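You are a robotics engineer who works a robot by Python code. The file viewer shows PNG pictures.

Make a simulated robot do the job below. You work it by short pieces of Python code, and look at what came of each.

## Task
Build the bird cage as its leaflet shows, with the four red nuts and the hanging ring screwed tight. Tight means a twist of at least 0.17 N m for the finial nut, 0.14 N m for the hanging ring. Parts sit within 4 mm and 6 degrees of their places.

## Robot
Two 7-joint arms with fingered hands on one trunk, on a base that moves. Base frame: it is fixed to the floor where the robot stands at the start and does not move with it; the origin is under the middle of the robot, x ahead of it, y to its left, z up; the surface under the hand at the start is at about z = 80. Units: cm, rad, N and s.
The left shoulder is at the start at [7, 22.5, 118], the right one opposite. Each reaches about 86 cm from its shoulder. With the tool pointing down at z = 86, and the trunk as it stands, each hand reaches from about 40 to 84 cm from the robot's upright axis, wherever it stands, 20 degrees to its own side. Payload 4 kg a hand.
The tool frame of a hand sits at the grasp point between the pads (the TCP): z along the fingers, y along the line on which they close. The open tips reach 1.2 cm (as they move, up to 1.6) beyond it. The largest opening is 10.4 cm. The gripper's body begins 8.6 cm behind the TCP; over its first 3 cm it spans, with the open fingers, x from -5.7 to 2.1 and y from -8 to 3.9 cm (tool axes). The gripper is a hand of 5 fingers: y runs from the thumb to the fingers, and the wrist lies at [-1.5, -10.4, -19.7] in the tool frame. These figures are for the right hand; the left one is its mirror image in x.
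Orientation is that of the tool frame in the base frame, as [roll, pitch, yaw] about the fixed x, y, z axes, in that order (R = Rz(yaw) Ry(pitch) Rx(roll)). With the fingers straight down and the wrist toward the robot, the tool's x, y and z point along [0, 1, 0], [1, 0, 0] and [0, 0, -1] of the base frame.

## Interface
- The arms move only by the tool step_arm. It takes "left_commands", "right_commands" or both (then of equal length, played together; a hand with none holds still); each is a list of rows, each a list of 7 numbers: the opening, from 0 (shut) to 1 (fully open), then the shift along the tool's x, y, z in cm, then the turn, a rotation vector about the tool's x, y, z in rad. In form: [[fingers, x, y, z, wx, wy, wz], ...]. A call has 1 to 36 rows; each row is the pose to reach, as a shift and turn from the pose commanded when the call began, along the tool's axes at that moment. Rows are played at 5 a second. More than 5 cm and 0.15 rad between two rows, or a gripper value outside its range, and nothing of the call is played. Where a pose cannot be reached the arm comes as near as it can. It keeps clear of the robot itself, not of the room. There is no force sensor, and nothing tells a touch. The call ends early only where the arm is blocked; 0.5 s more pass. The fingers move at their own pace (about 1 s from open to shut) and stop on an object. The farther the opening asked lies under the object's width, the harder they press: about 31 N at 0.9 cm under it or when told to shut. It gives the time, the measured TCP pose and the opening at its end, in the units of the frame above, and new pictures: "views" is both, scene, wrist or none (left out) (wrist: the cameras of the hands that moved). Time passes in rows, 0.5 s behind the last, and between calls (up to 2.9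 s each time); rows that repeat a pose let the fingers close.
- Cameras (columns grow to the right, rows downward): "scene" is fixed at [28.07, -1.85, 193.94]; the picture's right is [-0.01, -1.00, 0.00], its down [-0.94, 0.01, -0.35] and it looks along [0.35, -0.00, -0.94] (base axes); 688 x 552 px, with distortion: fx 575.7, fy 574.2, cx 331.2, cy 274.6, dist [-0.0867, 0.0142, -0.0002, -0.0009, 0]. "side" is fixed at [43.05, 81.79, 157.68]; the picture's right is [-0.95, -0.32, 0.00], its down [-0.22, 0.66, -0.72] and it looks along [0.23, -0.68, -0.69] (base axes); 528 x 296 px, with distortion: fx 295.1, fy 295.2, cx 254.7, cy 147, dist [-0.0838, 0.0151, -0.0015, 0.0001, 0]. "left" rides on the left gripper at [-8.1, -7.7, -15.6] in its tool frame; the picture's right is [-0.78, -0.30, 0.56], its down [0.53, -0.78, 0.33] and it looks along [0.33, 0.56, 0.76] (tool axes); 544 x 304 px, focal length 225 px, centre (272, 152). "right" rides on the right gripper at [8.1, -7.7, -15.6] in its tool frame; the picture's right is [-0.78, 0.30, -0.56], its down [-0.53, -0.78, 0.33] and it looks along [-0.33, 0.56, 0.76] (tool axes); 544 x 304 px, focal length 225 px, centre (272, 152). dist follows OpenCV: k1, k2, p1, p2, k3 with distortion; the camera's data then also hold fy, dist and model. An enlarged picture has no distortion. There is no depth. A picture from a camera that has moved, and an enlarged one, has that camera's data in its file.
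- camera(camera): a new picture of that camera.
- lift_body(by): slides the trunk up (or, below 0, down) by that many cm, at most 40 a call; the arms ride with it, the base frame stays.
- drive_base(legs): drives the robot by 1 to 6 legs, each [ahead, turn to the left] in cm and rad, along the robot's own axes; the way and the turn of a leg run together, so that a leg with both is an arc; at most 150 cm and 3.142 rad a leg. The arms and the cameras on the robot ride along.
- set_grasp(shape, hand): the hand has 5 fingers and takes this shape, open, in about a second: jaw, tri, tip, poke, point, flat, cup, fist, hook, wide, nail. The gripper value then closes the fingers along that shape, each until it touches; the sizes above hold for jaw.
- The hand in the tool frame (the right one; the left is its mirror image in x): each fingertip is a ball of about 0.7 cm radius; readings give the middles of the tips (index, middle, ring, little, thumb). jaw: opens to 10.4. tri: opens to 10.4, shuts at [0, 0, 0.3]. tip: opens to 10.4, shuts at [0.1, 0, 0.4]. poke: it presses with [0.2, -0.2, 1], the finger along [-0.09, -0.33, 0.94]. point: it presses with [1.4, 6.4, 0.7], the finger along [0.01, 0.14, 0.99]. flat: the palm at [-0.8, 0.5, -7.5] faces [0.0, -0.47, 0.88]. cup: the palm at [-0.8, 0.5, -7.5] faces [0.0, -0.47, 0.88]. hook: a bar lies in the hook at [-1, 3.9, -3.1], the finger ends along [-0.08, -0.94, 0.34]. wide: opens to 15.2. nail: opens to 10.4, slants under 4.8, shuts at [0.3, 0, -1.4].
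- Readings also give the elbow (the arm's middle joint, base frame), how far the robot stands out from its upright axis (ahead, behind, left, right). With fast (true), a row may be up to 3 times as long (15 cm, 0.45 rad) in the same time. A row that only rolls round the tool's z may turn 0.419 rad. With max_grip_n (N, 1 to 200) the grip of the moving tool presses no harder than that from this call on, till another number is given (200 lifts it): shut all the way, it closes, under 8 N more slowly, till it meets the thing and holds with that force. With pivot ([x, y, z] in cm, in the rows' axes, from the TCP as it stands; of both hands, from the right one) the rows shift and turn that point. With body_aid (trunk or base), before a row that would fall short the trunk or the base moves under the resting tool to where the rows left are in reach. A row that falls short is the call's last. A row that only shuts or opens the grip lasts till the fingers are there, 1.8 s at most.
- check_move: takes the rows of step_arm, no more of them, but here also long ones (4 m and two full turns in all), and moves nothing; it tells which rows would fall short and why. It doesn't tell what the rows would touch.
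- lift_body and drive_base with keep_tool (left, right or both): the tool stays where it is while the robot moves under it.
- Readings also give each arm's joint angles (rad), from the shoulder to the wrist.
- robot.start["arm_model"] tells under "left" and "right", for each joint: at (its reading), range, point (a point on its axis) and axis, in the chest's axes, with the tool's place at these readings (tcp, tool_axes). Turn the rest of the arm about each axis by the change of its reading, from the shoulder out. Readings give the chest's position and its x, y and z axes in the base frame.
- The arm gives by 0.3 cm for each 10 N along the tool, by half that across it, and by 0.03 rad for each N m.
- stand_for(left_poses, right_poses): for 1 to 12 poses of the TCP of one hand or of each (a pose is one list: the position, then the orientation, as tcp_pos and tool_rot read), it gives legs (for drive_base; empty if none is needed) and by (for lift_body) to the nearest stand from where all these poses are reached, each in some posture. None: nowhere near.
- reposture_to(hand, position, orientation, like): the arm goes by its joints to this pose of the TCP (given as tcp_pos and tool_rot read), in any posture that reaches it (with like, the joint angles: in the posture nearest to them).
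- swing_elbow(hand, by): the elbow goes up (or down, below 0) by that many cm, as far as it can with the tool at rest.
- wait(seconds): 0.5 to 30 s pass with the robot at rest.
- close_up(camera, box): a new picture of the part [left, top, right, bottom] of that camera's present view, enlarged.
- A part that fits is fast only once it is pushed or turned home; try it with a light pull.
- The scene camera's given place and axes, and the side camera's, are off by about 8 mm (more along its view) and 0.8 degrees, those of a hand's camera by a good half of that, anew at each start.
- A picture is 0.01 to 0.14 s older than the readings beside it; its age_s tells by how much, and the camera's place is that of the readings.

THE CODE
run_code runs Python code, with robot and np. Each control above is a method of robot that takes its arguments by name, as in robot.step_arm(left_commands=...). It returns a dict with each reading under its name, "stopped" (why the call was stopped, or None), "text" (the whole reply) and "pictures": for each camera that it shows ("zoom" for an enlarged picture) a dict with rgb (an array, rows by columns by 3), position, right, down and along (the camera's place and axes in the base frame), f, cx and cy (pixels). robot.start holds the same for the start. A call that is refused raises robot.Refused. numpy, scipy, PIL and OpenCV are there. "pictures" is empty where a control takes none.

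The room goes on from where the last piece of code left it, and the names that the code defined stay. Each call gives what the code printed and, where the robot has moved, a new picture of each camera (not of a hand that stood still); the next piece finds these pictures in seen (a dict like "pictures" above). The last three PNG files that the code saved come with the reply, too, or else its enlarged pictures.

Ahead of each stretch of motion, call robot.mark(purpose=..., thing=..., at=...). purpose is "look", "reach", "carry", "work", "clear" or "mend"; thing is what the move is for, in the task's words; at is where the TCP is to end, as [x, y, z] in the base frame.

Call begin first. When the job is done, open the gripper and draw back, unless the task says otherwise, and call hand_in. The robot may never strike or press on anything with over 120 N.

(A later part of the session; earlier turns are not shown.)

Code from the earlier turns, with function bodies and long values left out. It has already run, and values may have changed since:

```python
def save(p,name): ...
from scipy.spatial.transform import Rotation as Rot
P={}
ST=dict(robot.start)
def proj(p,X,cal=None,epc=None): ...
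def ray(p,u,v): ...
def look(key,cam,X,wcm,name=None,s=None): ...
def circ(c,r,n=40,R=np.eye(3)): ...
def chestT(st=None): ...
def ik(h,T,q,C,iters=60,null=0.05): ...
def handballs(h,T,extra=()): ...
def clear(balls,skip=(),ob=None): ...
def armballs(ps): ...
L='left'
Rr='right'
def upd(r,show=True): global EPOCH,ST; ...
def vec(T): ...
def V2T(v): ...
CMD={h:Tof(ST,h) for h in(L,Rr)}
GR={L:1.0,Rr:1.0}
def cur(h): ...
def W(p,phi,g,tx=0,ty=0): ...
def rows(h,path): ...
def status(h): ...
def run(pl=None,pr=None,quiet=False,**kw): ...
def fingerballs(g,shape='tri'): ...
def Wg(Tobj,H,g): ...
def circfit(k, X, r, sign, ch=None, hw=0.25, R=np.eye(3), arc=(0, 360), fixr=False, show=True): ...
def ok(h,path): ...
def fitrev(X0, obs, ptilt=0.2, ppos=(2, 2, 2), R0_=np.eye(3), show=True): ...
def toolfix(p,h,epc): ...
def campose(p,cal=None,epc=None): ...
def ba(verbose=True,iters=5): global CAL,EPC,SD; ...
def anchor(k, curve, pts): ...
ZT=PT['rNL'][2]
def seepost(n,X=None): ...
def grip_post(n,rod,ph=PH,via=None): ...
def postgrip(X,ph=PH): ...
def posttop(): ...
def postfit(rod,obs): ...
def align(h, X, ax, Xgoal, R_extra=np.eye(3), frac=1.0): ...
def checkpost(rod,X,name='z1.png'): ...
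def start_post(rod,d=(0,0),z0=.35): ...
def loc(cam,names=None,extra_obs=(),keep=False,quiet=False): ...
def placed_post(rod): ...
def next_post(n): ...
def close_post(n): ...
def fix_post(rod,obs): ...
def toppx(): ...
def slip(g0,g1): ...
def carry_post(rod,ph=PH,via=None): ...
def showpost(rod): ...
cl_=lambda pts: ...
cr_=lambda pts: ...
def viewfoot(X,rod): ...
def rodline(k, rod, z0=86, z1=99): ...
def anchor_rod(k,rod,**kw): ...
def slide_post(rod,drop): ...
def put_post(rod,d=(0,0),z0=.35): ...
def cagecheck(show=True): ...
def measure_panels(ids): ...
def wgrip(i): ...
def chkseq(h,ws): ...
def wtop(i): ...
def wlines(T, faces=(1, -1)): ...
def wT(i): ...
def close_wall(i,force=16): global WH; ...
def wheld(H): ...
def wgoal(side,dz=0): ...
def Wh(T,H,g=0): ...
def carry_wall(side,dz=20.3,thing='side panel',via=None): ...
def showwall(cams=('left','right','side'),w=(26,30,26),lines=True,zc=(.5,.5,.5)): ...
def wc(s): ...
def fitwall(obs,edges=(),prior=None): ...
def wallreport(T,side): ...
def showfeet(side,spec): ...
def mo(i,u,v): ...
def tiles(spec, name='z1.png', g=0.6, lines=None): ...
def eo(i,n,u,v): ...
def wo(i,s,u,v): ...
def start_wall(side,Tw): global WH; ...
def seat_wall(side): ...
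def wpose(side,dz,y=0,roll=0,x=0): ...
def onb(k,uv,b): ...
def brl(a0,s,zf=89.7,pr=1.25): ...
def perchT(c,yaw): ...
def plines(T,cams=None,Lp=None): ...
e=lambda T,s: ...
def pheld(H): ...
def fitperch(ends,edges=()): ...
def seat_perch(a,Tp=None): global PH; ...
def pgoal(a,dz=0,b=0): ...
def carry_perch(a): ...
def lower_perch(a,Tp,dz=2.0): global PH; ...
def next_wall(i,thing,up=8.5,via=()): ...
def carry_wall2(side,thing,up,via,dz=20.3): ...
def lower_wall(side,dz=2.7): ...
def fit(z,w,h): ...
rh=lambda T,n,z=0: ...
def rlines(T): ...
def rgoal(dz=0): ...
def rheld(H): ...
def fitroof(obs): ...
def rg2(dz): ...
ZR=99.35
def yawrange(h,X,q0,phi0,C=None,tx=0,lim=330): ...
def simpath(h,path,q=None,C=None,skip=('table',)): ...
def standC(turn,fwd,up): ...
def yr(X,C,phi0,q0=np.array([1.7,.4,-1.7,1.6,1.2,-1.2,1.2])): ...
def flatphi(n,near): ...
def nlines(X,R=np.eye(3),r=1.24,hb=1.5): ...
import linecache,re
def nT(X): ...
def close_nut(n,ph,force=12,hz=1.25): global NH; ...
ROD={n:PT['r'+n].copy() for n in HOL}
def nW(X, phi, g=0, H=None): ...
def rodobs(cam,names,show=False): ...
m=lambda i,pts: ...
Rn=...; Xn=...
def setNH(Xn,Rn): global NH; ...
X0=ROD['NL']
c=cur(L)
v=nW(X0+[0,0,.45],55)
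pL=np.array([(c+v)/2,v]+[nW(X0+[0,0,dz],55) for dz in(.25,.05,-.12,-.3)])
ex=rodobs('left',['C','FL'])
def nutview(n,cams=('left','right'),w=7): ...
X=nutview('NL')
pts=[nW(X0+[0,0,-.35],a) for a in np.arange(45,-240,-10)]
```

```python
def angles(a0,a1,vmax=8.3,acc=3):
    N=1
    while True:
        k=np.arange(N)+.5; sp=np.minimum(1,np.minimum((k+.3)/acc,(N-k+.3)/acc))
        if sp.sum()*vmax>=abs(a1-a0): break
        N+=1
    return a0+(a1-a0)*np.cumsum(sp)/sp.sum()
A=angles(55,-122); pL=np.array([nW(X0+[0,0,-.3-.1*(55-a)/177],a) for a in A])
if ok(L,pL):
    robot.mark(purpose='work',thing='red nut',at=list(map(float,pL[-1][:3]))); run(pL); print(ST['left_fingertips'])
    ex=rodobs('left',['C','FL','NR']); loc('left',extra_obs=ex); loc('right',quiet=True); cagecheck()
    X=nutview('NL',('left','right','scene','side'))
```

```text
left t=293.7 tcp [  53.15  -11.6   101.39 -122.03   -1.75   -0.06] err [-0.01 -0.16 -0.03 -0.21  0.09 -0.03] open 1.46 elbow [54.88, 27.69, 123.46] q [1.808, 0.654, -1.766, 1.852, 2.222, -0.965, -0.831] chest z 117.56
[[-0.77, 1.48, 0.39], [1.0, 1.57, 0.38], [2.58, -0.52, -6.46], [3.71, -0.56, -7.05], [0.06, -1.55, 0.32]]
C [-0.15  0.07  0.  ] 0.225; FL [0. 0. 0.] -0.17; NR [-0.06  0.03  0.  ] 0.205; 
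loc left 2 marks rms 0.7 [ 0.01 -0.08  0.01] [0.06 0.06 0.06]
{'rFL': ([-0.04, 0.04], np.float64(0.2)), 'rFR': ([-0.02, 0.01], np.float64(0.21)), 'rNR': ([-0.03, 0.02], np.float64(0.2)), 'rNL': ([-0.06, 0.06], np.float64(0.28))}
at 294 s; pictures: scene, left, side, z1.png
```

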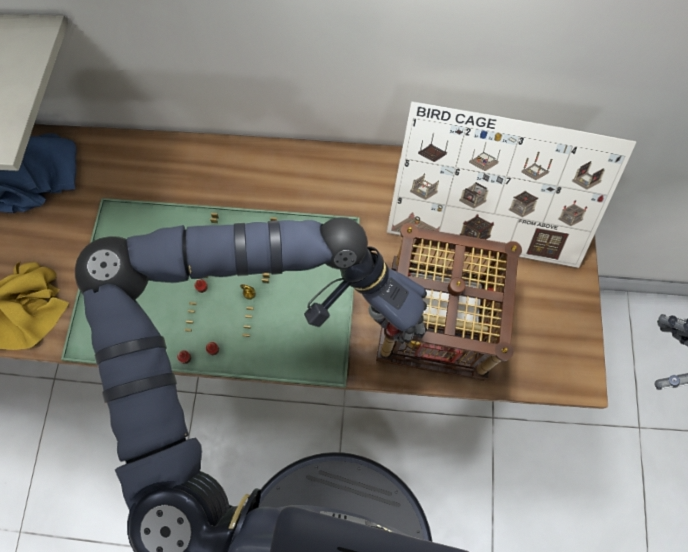

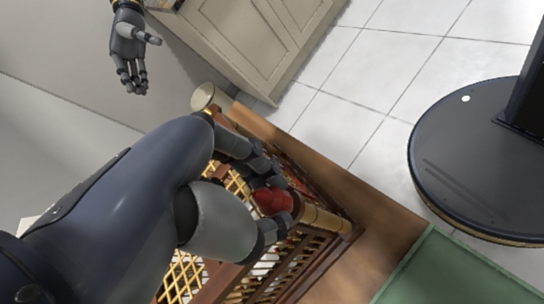

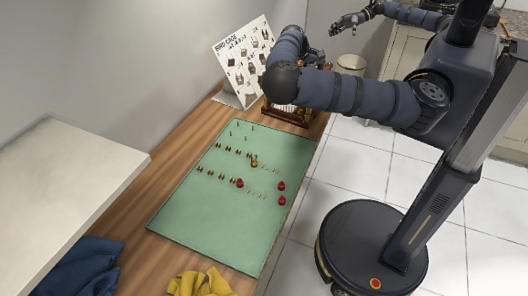

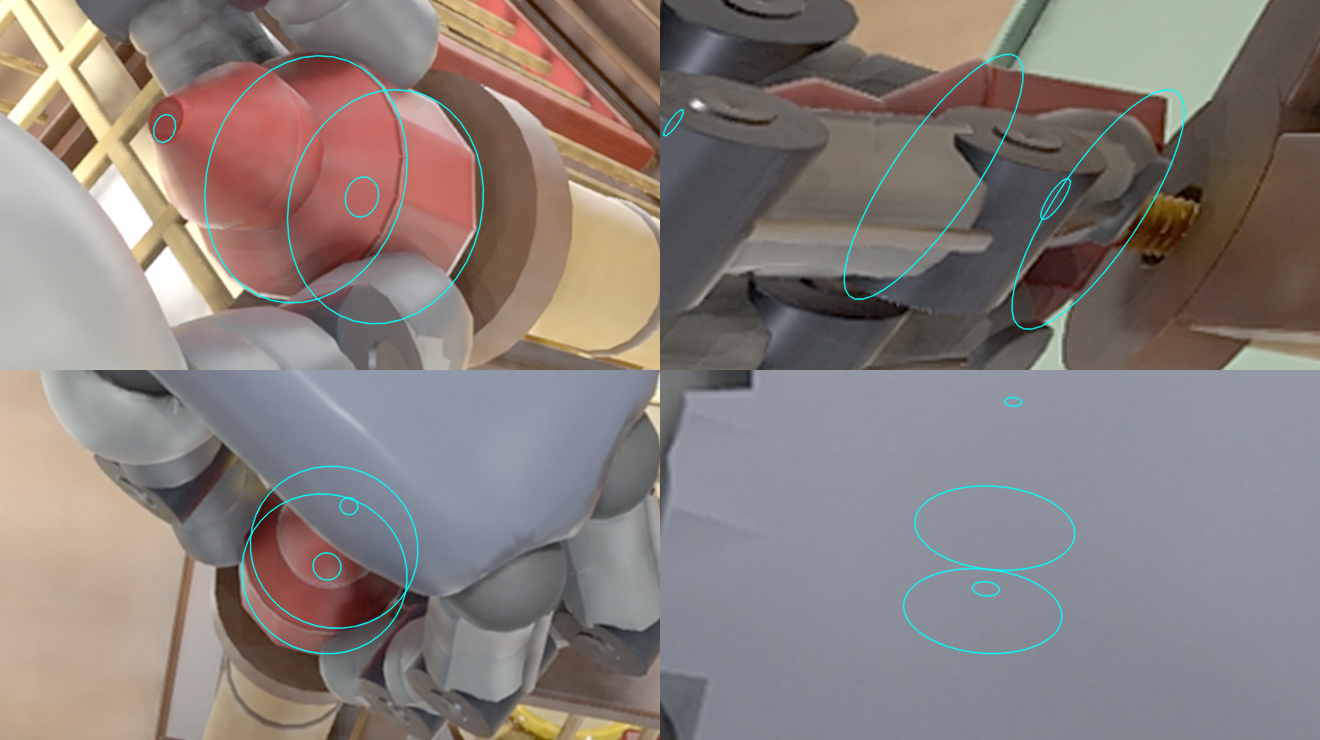

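```python
def sW(n,zb,phi,g,hz=1.25): return W([*ROD[n][:2],zb+hz],phi,g)
def swingback(n,zb,phi1,g=.39,vmax=14):
    c=cur(L); o=c.copy(); o[6]=g; A=angles(c[3],phi1,vmax,2.5); v=sW(n,zb,phi1,g); pL=[o]
    for i,a in enumerate(A):
        s=min(1,(i+1)/4); w=o+(v-o)*s; w[3]=a; pL.append(w)
    pL=np.array(pL)
    if ok(L,pL): run(pL,fast=True); return True
def setphi(phi): 
    global PHI; PHI=phi
print(cur(L))
robot.mark(purpose='work',thing='red nut',at=list(map(float,sW('NL',ZT-.27,58,0)[:3])))
swingback('NL',ZT-.27,58); loc('right',quiet=True); ex=rodobs('left',['C','FL']); loc('left',extra_obs=ex)
X=np.array([*ROD['NL'][:2],ZT-.27]); tiles([('right',X+[0,0,1.5],6),('left',X+[0,0,1.3],6),('side',X+[0,0,1.5],8)],lines=nlines(X)); cagecheck()
```

```text
[  53.161  -11.444  101.417 -122.001   -1.526   -0.096    0.   ]
left hand would fall short: row 16 (row 16: joint 6, 7 at its end (1 is at the shoulder); short by 0.2 cm and 0.489 rad; another posture of the arm reaches the last pose; with body_aid the robot looks for a place from which the rows are in reach)
left fingertips at the last pose, as now bent (base frame): [[54.6, -11.0, 101.1], [53.3, -9.9, 101.1], [50.8, -10.8, 108.0], [49.8, -10.3, 108.5], [52.3, -13.0, 101.2]]
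C [-0.07  0.18  0.  ] 0.287; FL [0. 0. 0.] -0.17; 
loc left no marks
{'rFL': ([-0.04, 0.04], np.float64(0.2)), 'rFR': ([-0.02, 0.01], np.float64(0.21)), 'rNR': ([-0.03, 0.02], np.float64(0.2)), 'rNL': ([-0.17, -0.01], np.float64(0.19))}
at 294 s; pictures: scene, side, z1.png
```

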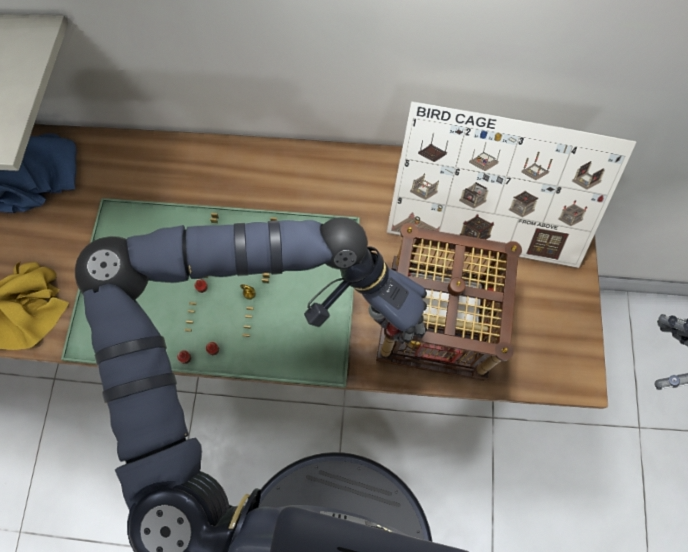

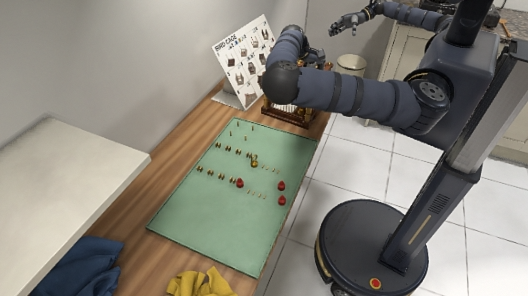

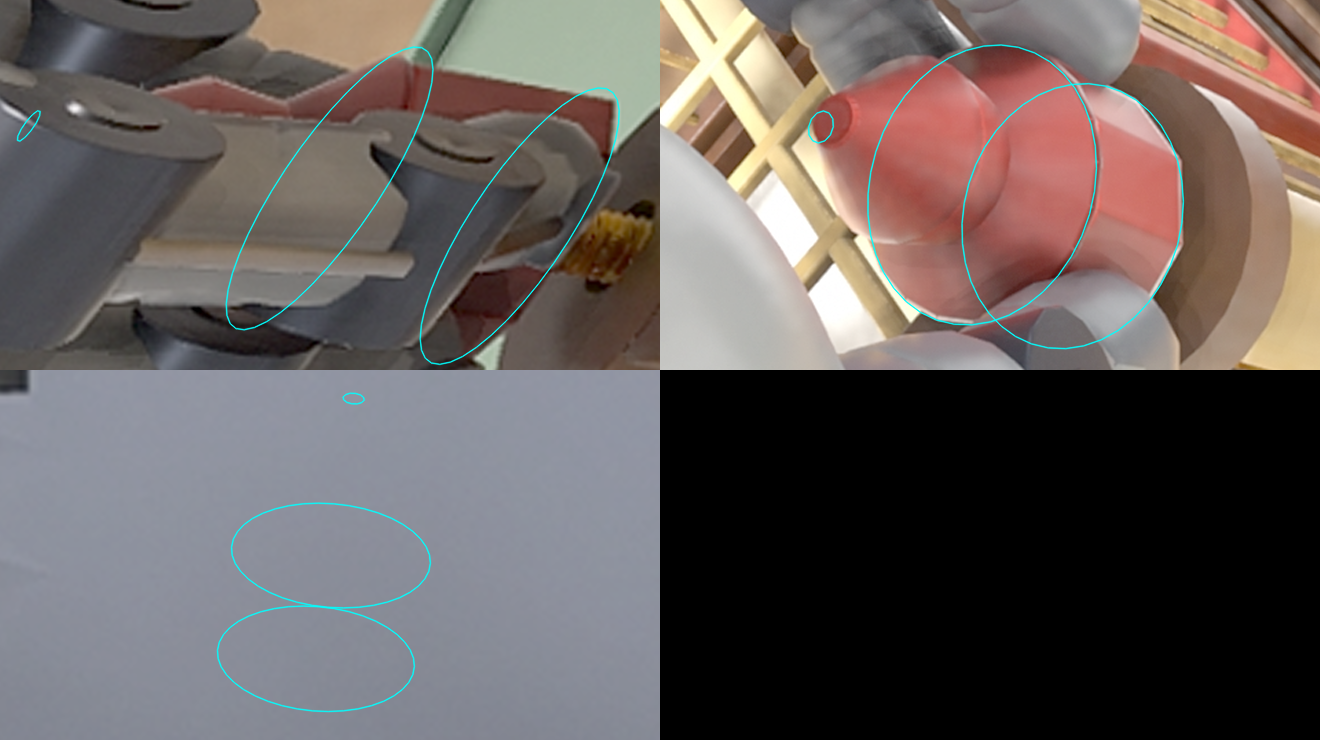

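```python
def maxphi(n,zb,a0,a1,step=6,h=L):
    A=np.arange(a0,a1+np.sign(a1-a0)*.1,np.sign(a1-a0)*step)[1:]
    c=cur(h)[3]; pre=list(np.linspace(c,a0,int(abs(a0-c)//14)+2)[1:]) if abs(a0-c)>1 else []
    allA=np.array(pre+list(A)); t=robot.check_move(**{h+'_commands':rows(h,[sW(n,zb,a,.39) for a in allA])})['text'].split('\n')[0]
    m=re.search(r'row (\d+)',t)
    return (allA[int(m.group(1))-2],t[:260]) if m else (allA[-1],t)
print(maxphi('NL',ZT-.27,20,80,4))
print(maxphi('NL',ZT-.27,-122,-230,4))
```

```text
(np.float64(56.0), 'left hand would fall short: row 21, 22, 23, 24, 25, 26 (row 21: joint 6, 7 at its end (1 is at the shoulder); short by 0.2 cm and 0.454 rad; another posture of the arm reaches the last pose; with body_aid the robot looks for a place from which the rows are in ')
(np.float64(-230.0), 'every row is in reach')
at 294 s; pictures: scene, side
```

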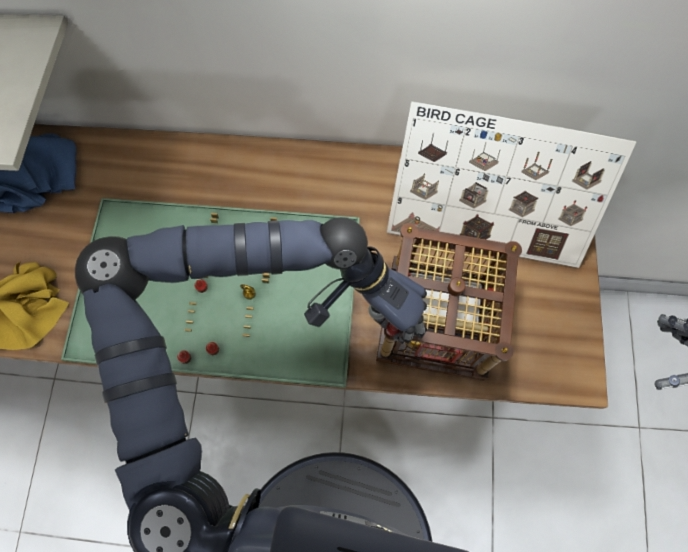

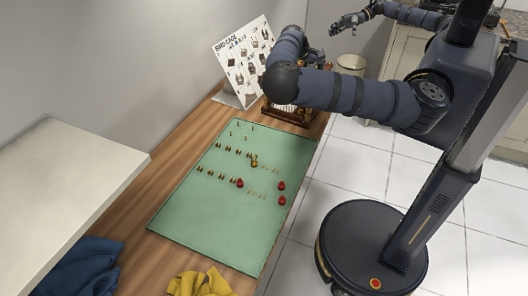

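```python
def rows(h,path):
    T0=CMD[h]; out=[]; prev=np.zeros(3)
    for v in path:
        D=np.linalg.inv(T0)@V2T(v); r=Rot.from_matrix(D[:3,:3]).as_rotvec(); a=np.linalg.norm(r)
        if a>1e-6: r=min((r/a*(a+2*np.pi*k) for k in(-1,0,1)),key=lambda x:np.linalg.norm(x-prev))
        prev=r; out.append([float(np.clip(v[6],0,1)),*map(float,D[:3,3]),*map(float,r)])
    return out
print(maxphi('NL',ZT-.27,20,100,4))
print(maxphi('NL',ZT-.27,-170,-290,4))
q=np.array(ST['left_joint angles'])
for a in range(-130,-280,-10):
    T=V2T(sW('NL',ZT-.3,a,0)); q,er,ps=ik(L,T,q,chestT()); print(a,q.round(2),round(er,2),clear(handballs(L,T,fingerballs(.2))+armballs(ps),['table','rodNL','PostNL']))
```

```text
(np.float64(100.0), 'every row is in reach')
(np.float64(-274.0), 'left hand would fall short: row 31, 32, 33, 34 (row 31: joint 6, 7 at its end (1 is at the shoulder); short by 0.2 cm and 0.07 rad; another posture of the arm reaches the last pose; with body_aid the robot looks for a place from which the rows are in reach)')
-130 [ 1.74  0.61 -1.68  1.78  2.21 -1.1  -0.93] 0.0 (1.0, 'roof', 39)
-140 [ 1.67  0.56 -1.6   1.71  2.22 -1.25 -1.08] 0.0 (1.0, 'roof', 39)
-150 [ 1.63  0.51 -1.54  1.64  2.23 -1.39 -1.22] 0.0 (1.0, 'roof', 39)
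-160 [ 1.6   0.45 -1.5   1.58  2.23 -1.52 -1.36] 0.0 (1.0, 'roof', 39)
-170 [ 1.59  0.39 -1.48  1.52  2.23 -1.63 -1.49] 0.0 (1.0, 'roof', 39)
-180 [ 1.6   0.34 -1.5   1.46  2.23 -1.72 -1.63] 0.0 (1.0, 'roof', 39)
-190 [ 1.63  0.29 -1.54  1.42  2.25 -1.8  -1.79] 0.0 (1.0, 'roof', 39)
-200 [ 1.68  0.24 -1.62  1.39  2.27 -1.84 -1.96] 0.0 (1.0, 'roof', 32)
-210 [ 1.75  0.19 -1.71  1.38  2.3  -1.87 -2.13] 0.0 (1.0, 'roof', 32)
-220 [ 1.81  0.14 -1.8   1.38  2.31 -1.88 -2.31] 0.0 (1.0, 'roof', 32)
-230 [ 1.87  0.1  -1.88  1.39  2.31 -1.89 -2.48] 0.0 (1.0, 'roof', 32)
-240 [ 1.91  0.06 -1.92  1.41  2.28 -1.9  -2.64] 0.0 (1.0, 'roof', 39)
-250 [ 1.94  0.04 -1.93  1.44  2.22 -1.9  -2.78] 0.0 (1.0, 'roof', 39)
-260 [ 1.94  0.04 -1.91  1.49  2.13 -1.93 -2.89] 0.0 (1.0, 'roof', 39)
-270 [ 1.89  0.05 -1.83  1.55  2.   -1.99 -2.98] 0.07 (1.0, 'roof', 39)
at 294 s; pictures: scene, side
```

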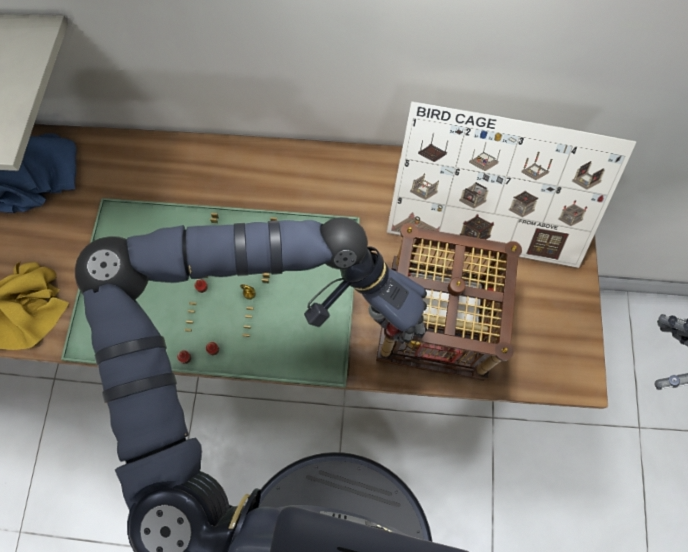

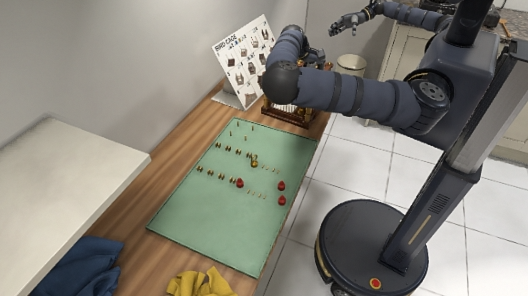

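```python
LASTPHI={L:-122.,Rr:cur(Rr)[3]}
def cur(h):
    v=np.r_[vec(CMD[h]),GR[h]]; v[3]+=360*round((LASTPHI[h]-v[3])/360); return v
def run(pl=None,pr=None,quiet=False,**kw):
    ps={h:np.array(p) for h,p in((L,pl),(Rr,pr)) if p is not None}; N=max(len(p) for p in ps.values())
    for h in ps: ps[h]=np.vstack([ps[h]]+[ps[h][-1:]]*(N-len(ps[h])))
    for i in range(0,N,36):
        r=upd(robot.step_arm(**{h+'_commands':rows(h,p[i:i+36]) for h,p in ps.items()},**kw))
        for h,p in ps.items(): v=p[i:i+36][-1]; CMD[h]=V2T(v); GR[h]=v[6]; LASTPHI[h]=v[3]
        if r.get('stopped'): print(r['text']); break
    if not quiet:
        for h in ps: status(h)
    return r
A=angles(-122,-254); pL=np.array([nW(X0+[0,0,-.4-.05*(-122-a)/132],a) for a in A])
if ok(L,pL):
    run(pL); print(ST['left_fingertips']); loc('right',quiet=True); cagecheck()
    X=np.array([*ROD['NL'][:2],ZT-.27]); tiles([('right',X+[0,0,1.5],6),('left',X+[0,0,1.3],6),('side',X+[0,0,1.5],8),('scene',X+[0,0,1.5],8)],lines=nlines(X))
```

```text
left t=297.7 tcp [ 53.56 -11.89 101.26 105.96  -1.7    0.11] err [-0.01 -0.04 -0.11  0.1   0.25 -0.04] open 1.46 elbow [54.56, 7.84, 125.98] q [1.847, 0.044, -1.829, 1.422, 2.108, -2.016, -2.791] chest z 117.5
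[[-0.75, 1.26, 0.35], [1.0, 1.57, 0.38], [2.58, -0.52, -6.46], [3.71, -0.56, -7.05], [0.06, -1.55, 0.32]]
{'rFL': ([-0.04, 0.04], np.float64(0.2)), 'rFR': ([-0.02, 0.01], np.float64(0.21)), 'rNR': ([-0.09, 0.12], np.float64(0.32)), 'rNL': ([0.13, -0.02], np.float64(0.09))}
at 298 s; pictures: scene, left, side, z1.png
```

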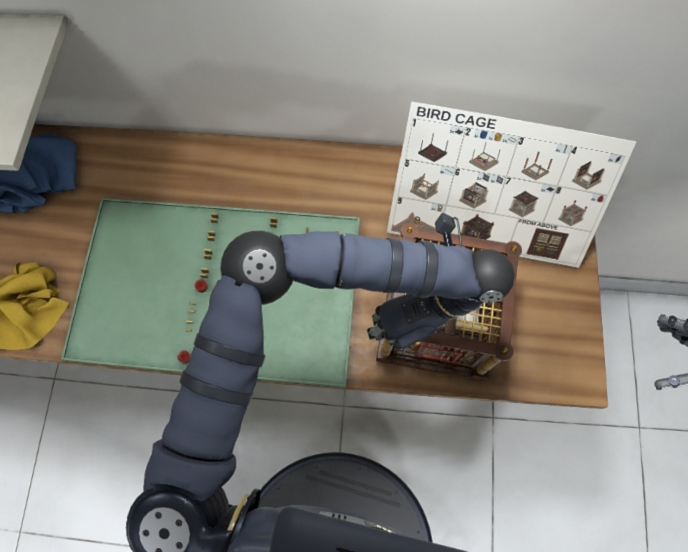

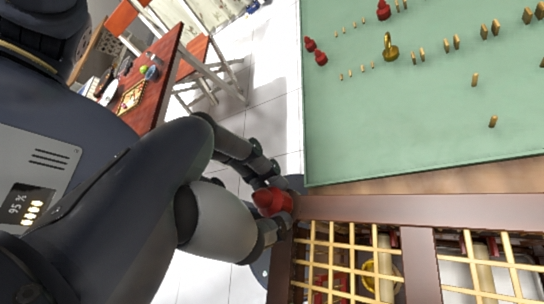

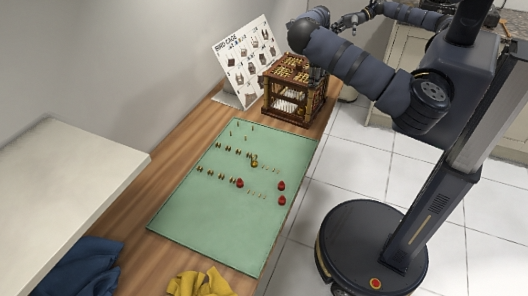

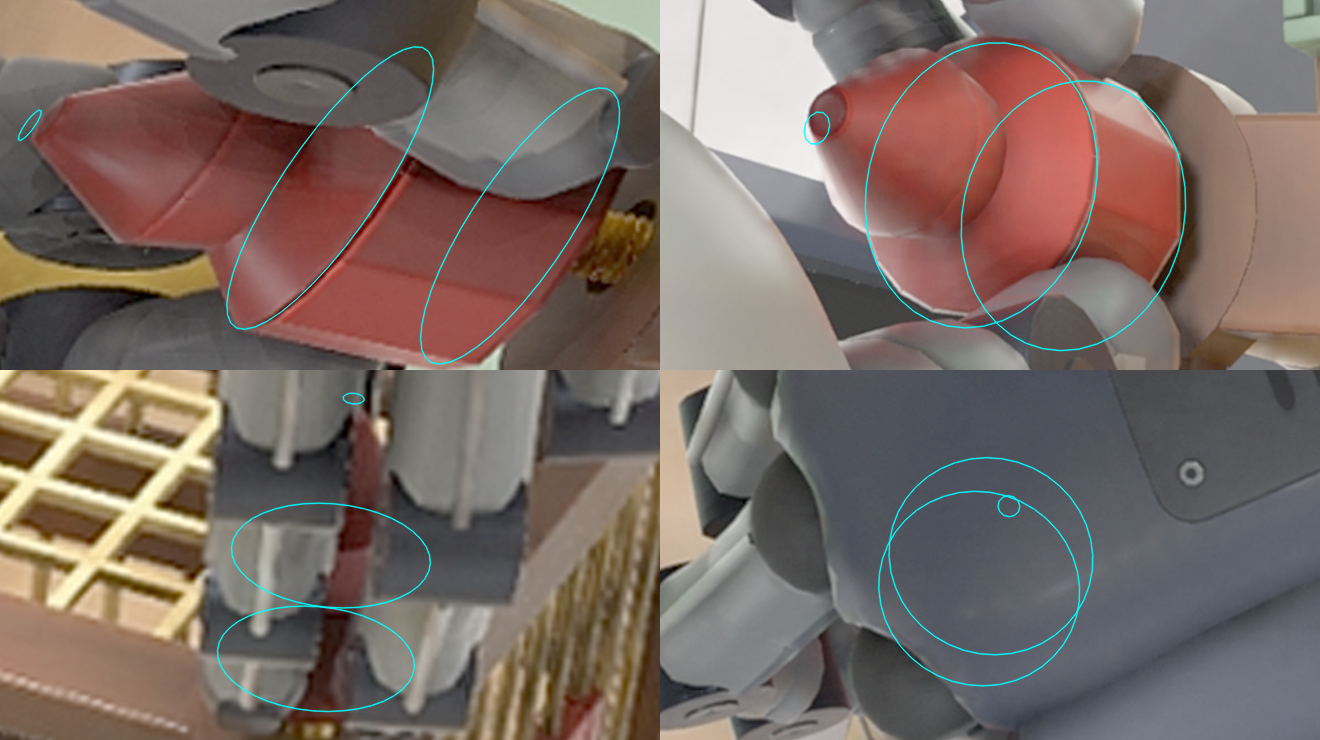

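```python
swingback('NL',ZT-.42,70); loc('right',quiet=True); ex=rodobs('left',['C','FL']); loc('left',extra_obs=ex)
X=np.array([*ROD['NL'][:2],ZT-.42]); tiles([('right',X+[0,0,1.5],6),('left',X+[0,0,1.3],6),('side',X+[0,0,1.5],8)],lines=nlines(X)); cagecheck()
```

```text
left t=304.9 tcp [ 53.35 -11.77 101.24  69.97   0.15   0.  ] err [ 0.08 -0.03 -0.11 -0.14  0.05 -0.03] open 4.01 elbow [50.17, 6.97, 134.73] q [2.143, -0.024, -2.066, 1.679, 2.033, -1.716, 2.951] chest z 117.49
C [-0.06 -0.06  0.  ] 0.2; FL [0.01 0.02 0.  ] 0.2; 
loc left 2 marks rms 0.3 [-0.   -0.   -0.08] [ 0.08  0.04 -0.11]
{'rFL': ([-0.04, 0.04], np.float64(0.2)), 'rFR': ([-0.02, 0.01], np.float64(0.21)), 'rNR': ([-0.03, 0.03], np.float64(0.2)), 'rNL': ([-0.07, 0.05], np.float64(0.3))}
at 305 s; pictures: scene, left, side, z1.png
```

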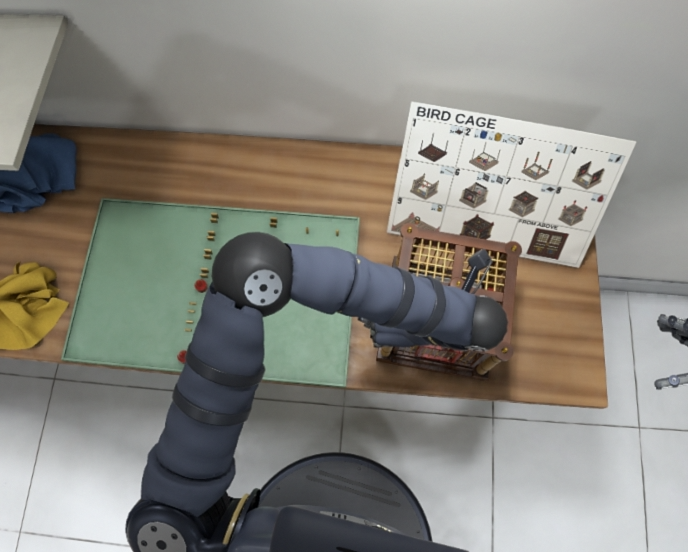

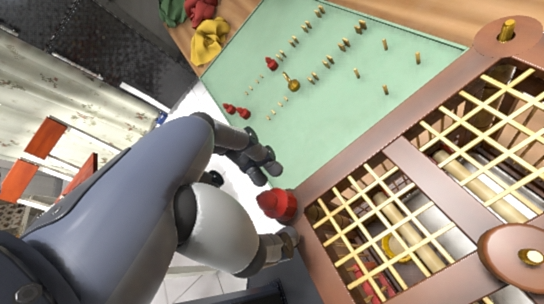

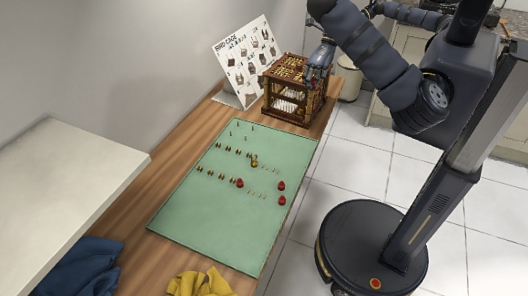

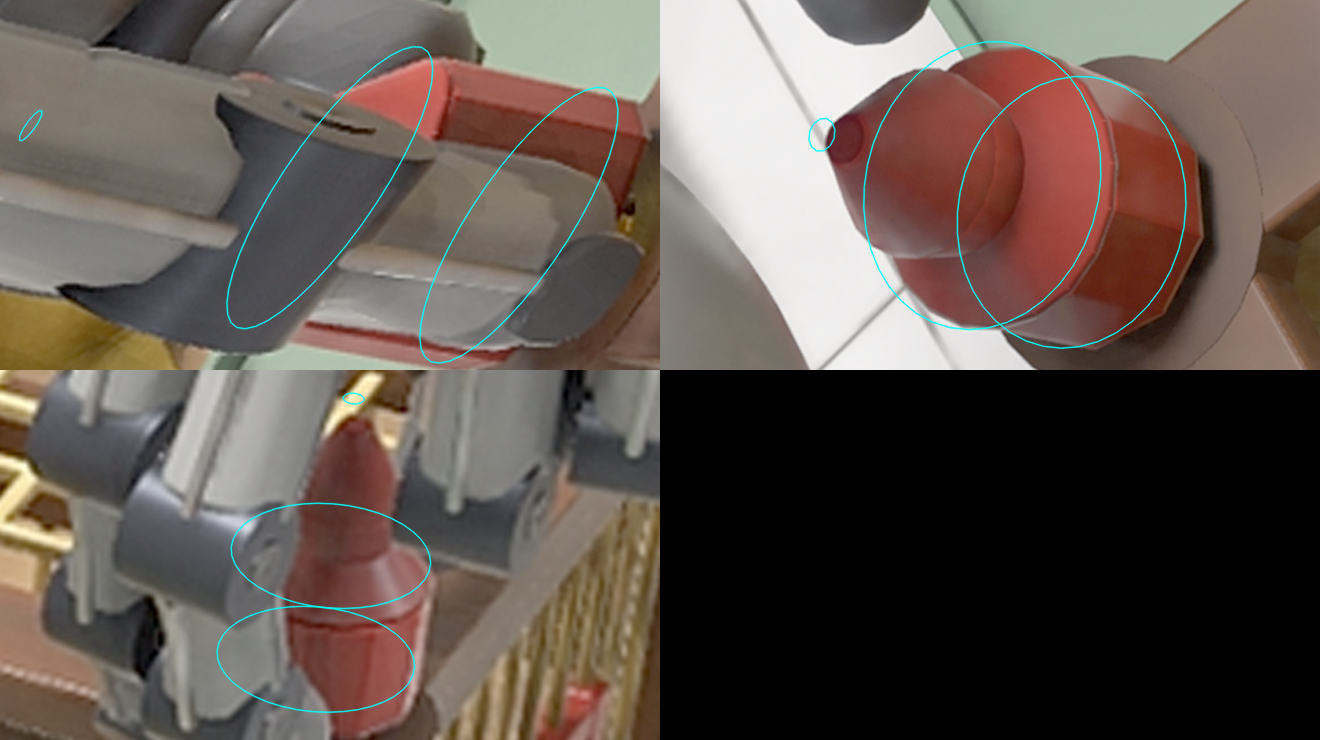

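```python
Xn,Rn=fitrev(X-[0,0,.25],[('f1',3.72,.001,m(1,[(846,138)])),('f1',1.5,1.24,m(1,[(1000,46),(1075,70),(1114,160),(1108,225),(1072,290),(1030,322),(930,312)])),('f1',0,1.26,m(1,[(1148,96),(1198,152),(1199,237),(1165,305),(1097,349)])),
  ('f0',1.5,1.24,m(0,[(440,60),(448,100),(440,135)])),('f0',0,1.26,m(0,[(630,100),(643,135),(632,195)])),('f2',3.72,.001,m(2,[(358,422)])),('f2',1.5,1.24,m(2,[(300,622),(360,627),(410,617),(435,585)]))],ppos=(.3,.3,.5))
print((Xn-ROD['NL']).round(2),Xn[2]-ZR)
```

```text
fit rms px 4.9 at [ 53.272 -11.721  99.83 ] axis [-0.004  0.004  1.   ] sd [0.014 0.016 0.013 0.008 0.009]
[-0.    0.02 -0.69] 0.4795271010451643
at 305 s; pictures: none, as the robot has not moved
```

```python
def stroke(n,zb,phi1,drop,press=.06,force=12,hz=1.25,vmax=8.3):
    c=cur(L); p0=c[3]; A=angles(p0,phi1,vmax)
    pre=[] 
    if c[6]>0:
        v=sW(n,zb,p0,c[6],hz)
        if np.abs(v-c)[:3].max()>.04: pre.append(v)
        pre.append(sW(n,zb,p0,0,hz))
    pL=np.array(pre+[sW(n,zb-press*min(1,(i+1)/2)-drop*(p0-a)/(p0-phi1),a,0,hz) for i,a in enumerate(A)])
    if ok(L,pL): run(pL,max_grip_n=force); print(ST['left_fingertips']); return True
print(len(angles(70,-200)))
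stroke('NL',99.83,-200,.09); loc('right',quiet=True); cagecheck()
X=np.array([*ROD['NL'][:2],99.83]); tiles([('right',X+[0,0,1.5],6),('left',X+[0,0,1.3],6),('side',X+[0,0,1.5],8),('scene',X+[0,0,1.5],8)],lines=nlines(X))
```

```text
35
left t=314.3 tcp [ 53.2  -11.79 100.98 159.93  -0.32   0.  ] err [-0.07 -0.05  0.05  0.11  0.3  -0.07] open 1.47 elbow [56.7, 13.77, 121.7] q [1.698, 0.237, -1.665, 1.391, 2.293, -1.819, -1.983] chest z 117.75
[[-0.95, 1.28, 0.54], [0.88, 1.37, 0.44], [2.51, -0.51, -6.64], [3.7, -0.49, -7.1], [-0.15, -1.72, 0.27]]
{'rFL': ([-0.06, -0.09], np.float64(0.25)), 'rFR': ([-0.03, 0.02], np.float64(0.2)), 'rNR': ([-0.04, 0.04], np.float64(0.2)), 'rNL': ([-0.09, 0.03], np.float64(0.33))}
at 314 s; pictures: scene, left, side, z1.png
```

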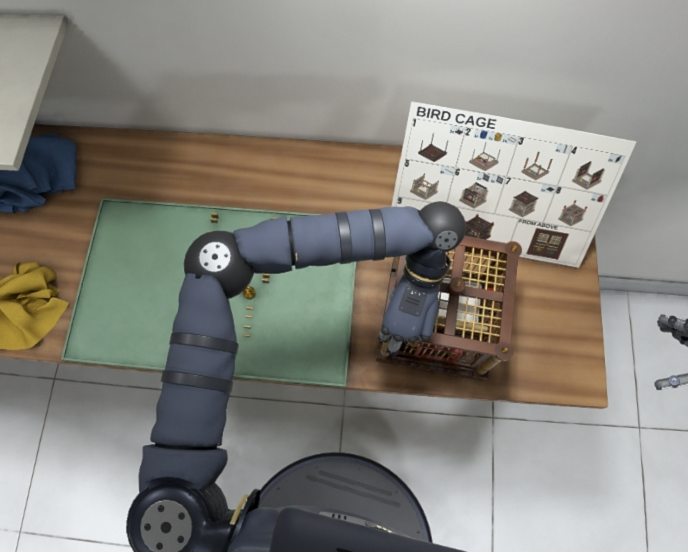

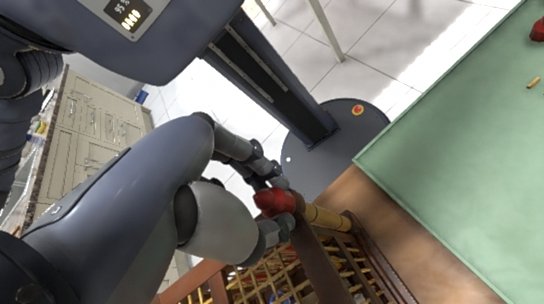

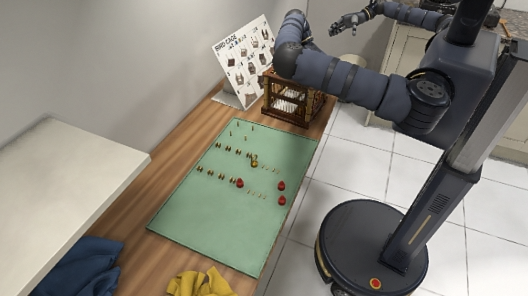

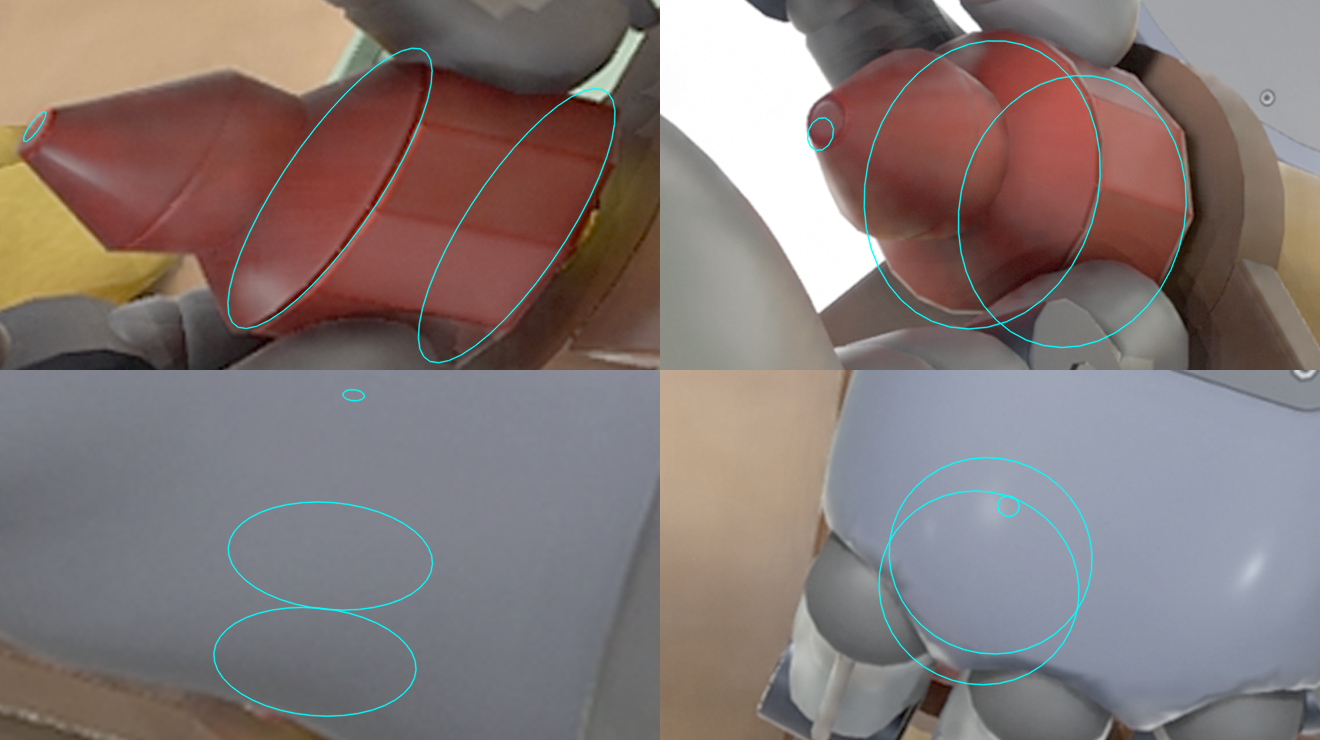

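```python
tiles([('right',X+[0,0,3.0],3.5),('right',X+[0,0,.6],3.8)],lines=[],g=.5)
P['keepA']=dict(P['f0']); P['keepB']=dict(P['f1'])
```

```text
at 314 s; pictures: z1.png
```

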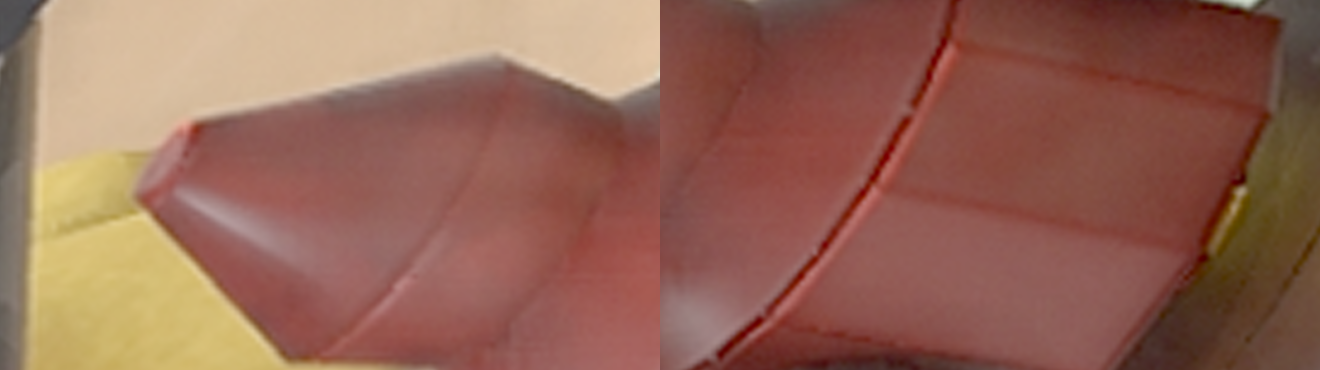

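```python
def onaxis(k,uv,X):
    o,d=ray(k,*uv); s=((X[:2]-o[:2])@d[:2])/(d[:2]@d[:2]); p=o+s*d; return p[2],np.cross(np.r_[d[:2]/np.linalg.norm(d[:2]),0],p-np.r_[X[:2],p[2]])[2]
print('tip',onaxis('f0',mo(0,165,165),ROD['NL']))
Xn,Rn=fitrev(X,[('f0',3.72,.001,m(0,[(165,165)])),('f1',1.5,1.25,m(1,[(950,40),(878,187),(770,320)])),('f1',0,1.26,m(1,[(1270,112),(1200,258),(1280,20)]))],ppos=(.03,.03,.5),ptilt=.03)
print((Xn-ROD['NL']).round(3),Xn[2]-ZR)
```

```text
tip (np.float64(103.50933724477969), np.float64(0.05832399925104183))
fit rms px 5.3 at [ 53.252 -11.741  99.757] axis [0.    0.038 0.999] sd [0.031 0.03  0.022 0.011 0.011]
[-0.022 -0.002 -0.762] 0.406529273354721
at 314 s; pictures: none, as the robot has not moved
```

```python
def swingback(n,zb,phi1,g=.39,vmax=15,hz=1.25):
    c=cur(L); o=sW(n,zb,c[3],g,hz); o2=c.copy(); o2[6]=g
    pL=np.array(([o2] if np.abs(o-c)[[0,1,4,5]].max()>.1 else [])+[o]+[sW(n,zb,a,g,hz) for a in angles(c[3],phi1,vmax,2.5)])
    if ok(L,pL): run(pL); return True
def nutz(n,zb,cam='right',show=True):
    loc(cam,quiet=True); X=np.array([*ROD[n][:2],zb]); tiles([(cam,X+[0,0,1.7],5.5),('left',X+[0,0,1.3],6)],lines=nlines(X))
swingback('NL',99.77,52)
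X=np.array([*ROD['NL'][:2],99.77]); loc('right',quiet=True); ex=rodobs('left',['C','FL']); loc('left',extra_obs=ex)
tiles([('right',X+[0,0,1.5],6),('left',X+[0,0,1.3],6),('side',X+[0,0,1.5],8)],lines=nlines(X),name='z2.png')
stroke('NL',99.77,-228,.08); nutz('NL',99.69)
```

```text
left t=319.6 tcp [ 53.17 -11.83 101.    52.04   0.09   0.  ] err [-0.1  -0.09 -0.02 -0.07  0.06  0.04] open 3.96 elbow [50.45, 7.87, 135.37] q [2.159, 0.009, -2.04, 1.813, 1.864, -1.651, 2.78] chest z 117.69
C [0.01 0.02 0.  ] 0.201; FL [-0.03  0.05  0.  ] 0.063; 
loc left 1 marks rms 0.0 [-0.01  0.   -0.  ] [-0.01 -0.02 -0.  ]
left t=329.2 tcp [ 53.16 -11.88 100.94 132.03  -0.21   0.06] err [-0.11 -0.14  0.06  0.11  0.18  0.03] open 1.64 elbow [55.72, 10.16, 124.34] q [1.805, 0.119, -1.796, 1.382, 2.26, -1.927, -2.416] chest z 117.23
[[-0.81, 1.52, 0.3], [0.96, 1.36, 0.43], [2.46, -0.52, -6.43], [3.72, -0.48, -6.95], [-0.03, -1.67, 0.27]]
at 329 s; pictures: scene, left, side, z2.png, z1.png
```

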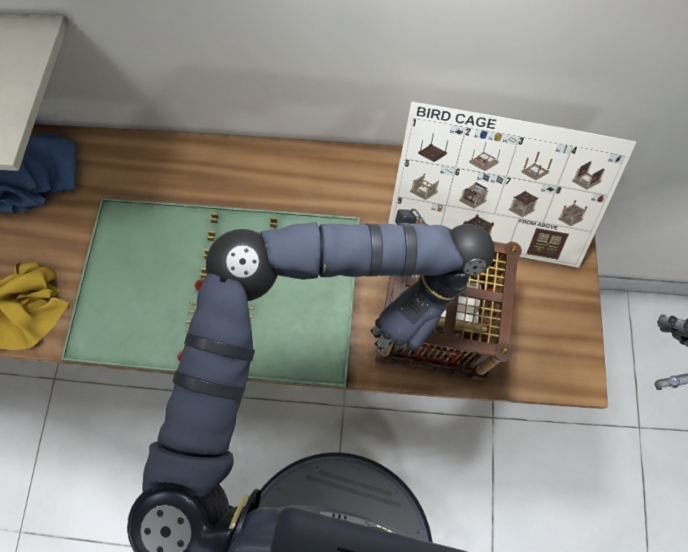

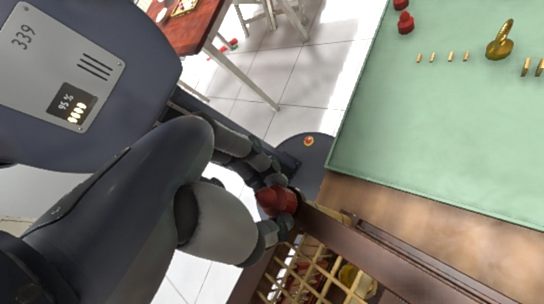

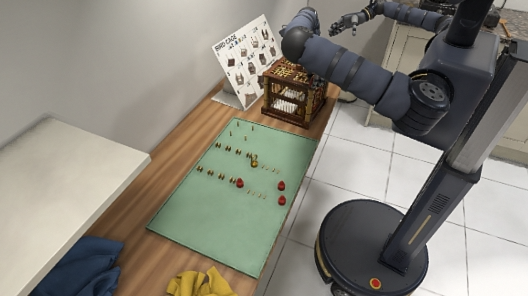

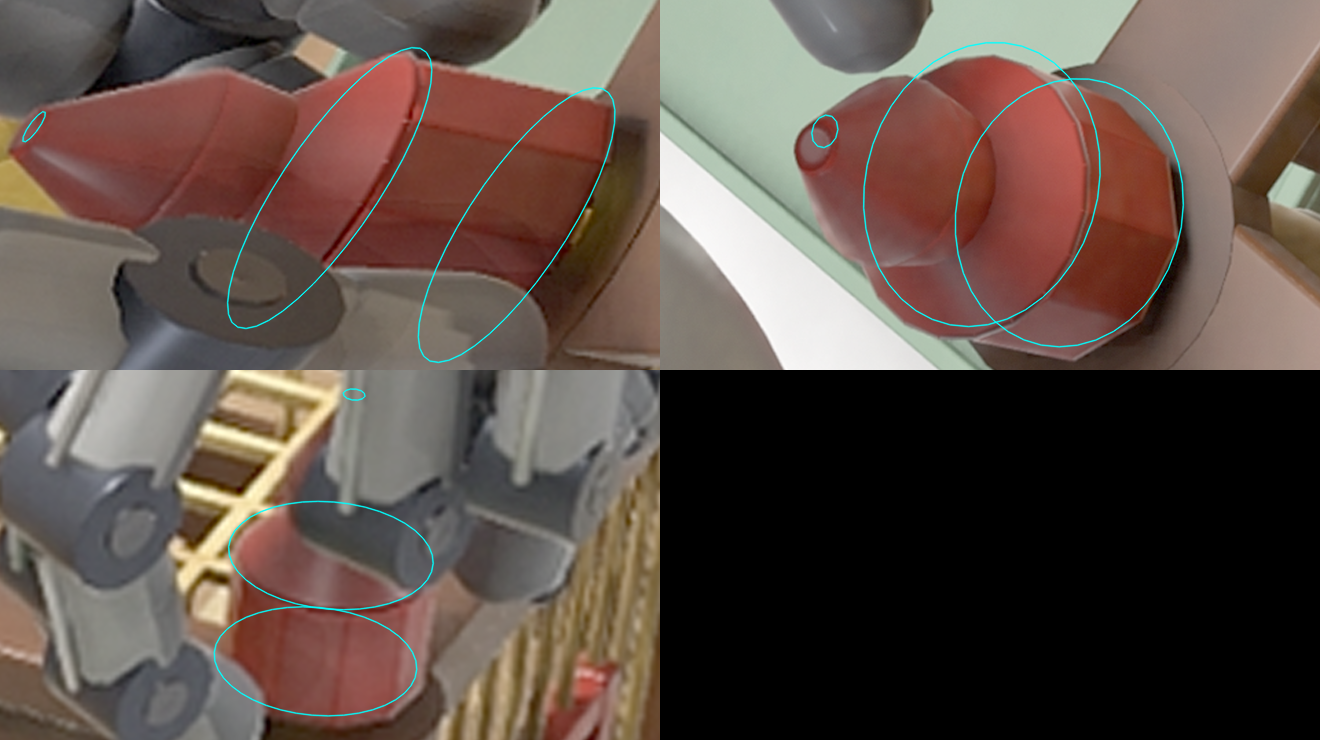

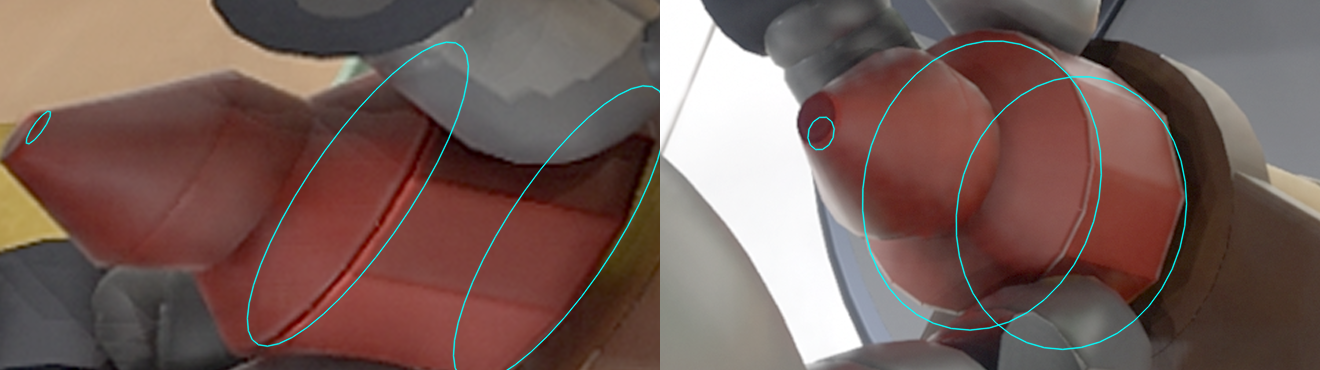

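```python
print('tip',onaxis('f0',mo(0,18,137),ROD['NL'])); cagecheck()
z1=robot.close_up(camera='scene',box=[548,190,600,232])['pictures']['zoom']['rgb']
z2=robot.close_up(camera='right',box=[240,70,290,115])['pictures']['zoom']['rgb']
look('t1','right',ROD['NR']-[0,0,.5],2.5,s=1); look('t2','right',ROD['FR']-[0,0,.5],2.5,s=1)
save(np.vstack([np.hstack([fit(z1,700,560),fit(z2,660,560)]),np.hstack([fit(P['t1']['rgb'],700,400),fit(P['t2']['rgb'],660,400)])]),'z1.png')
```

```text
tip (np.float64(103.4919337179738), np.float64(0.09453385407699308))
{'rFL': ([-0.03, -0.06], np.float64(0.13)), 'rFR': ([-0.13, 0.09], np.float64(0.21)), 'rNR': ([-0.13, 0.18], np.float64(0.2)), 'rNL': ([-0.06, 0.06], np.float64(0.13))}
at 329 s; pictures: z1.png
```

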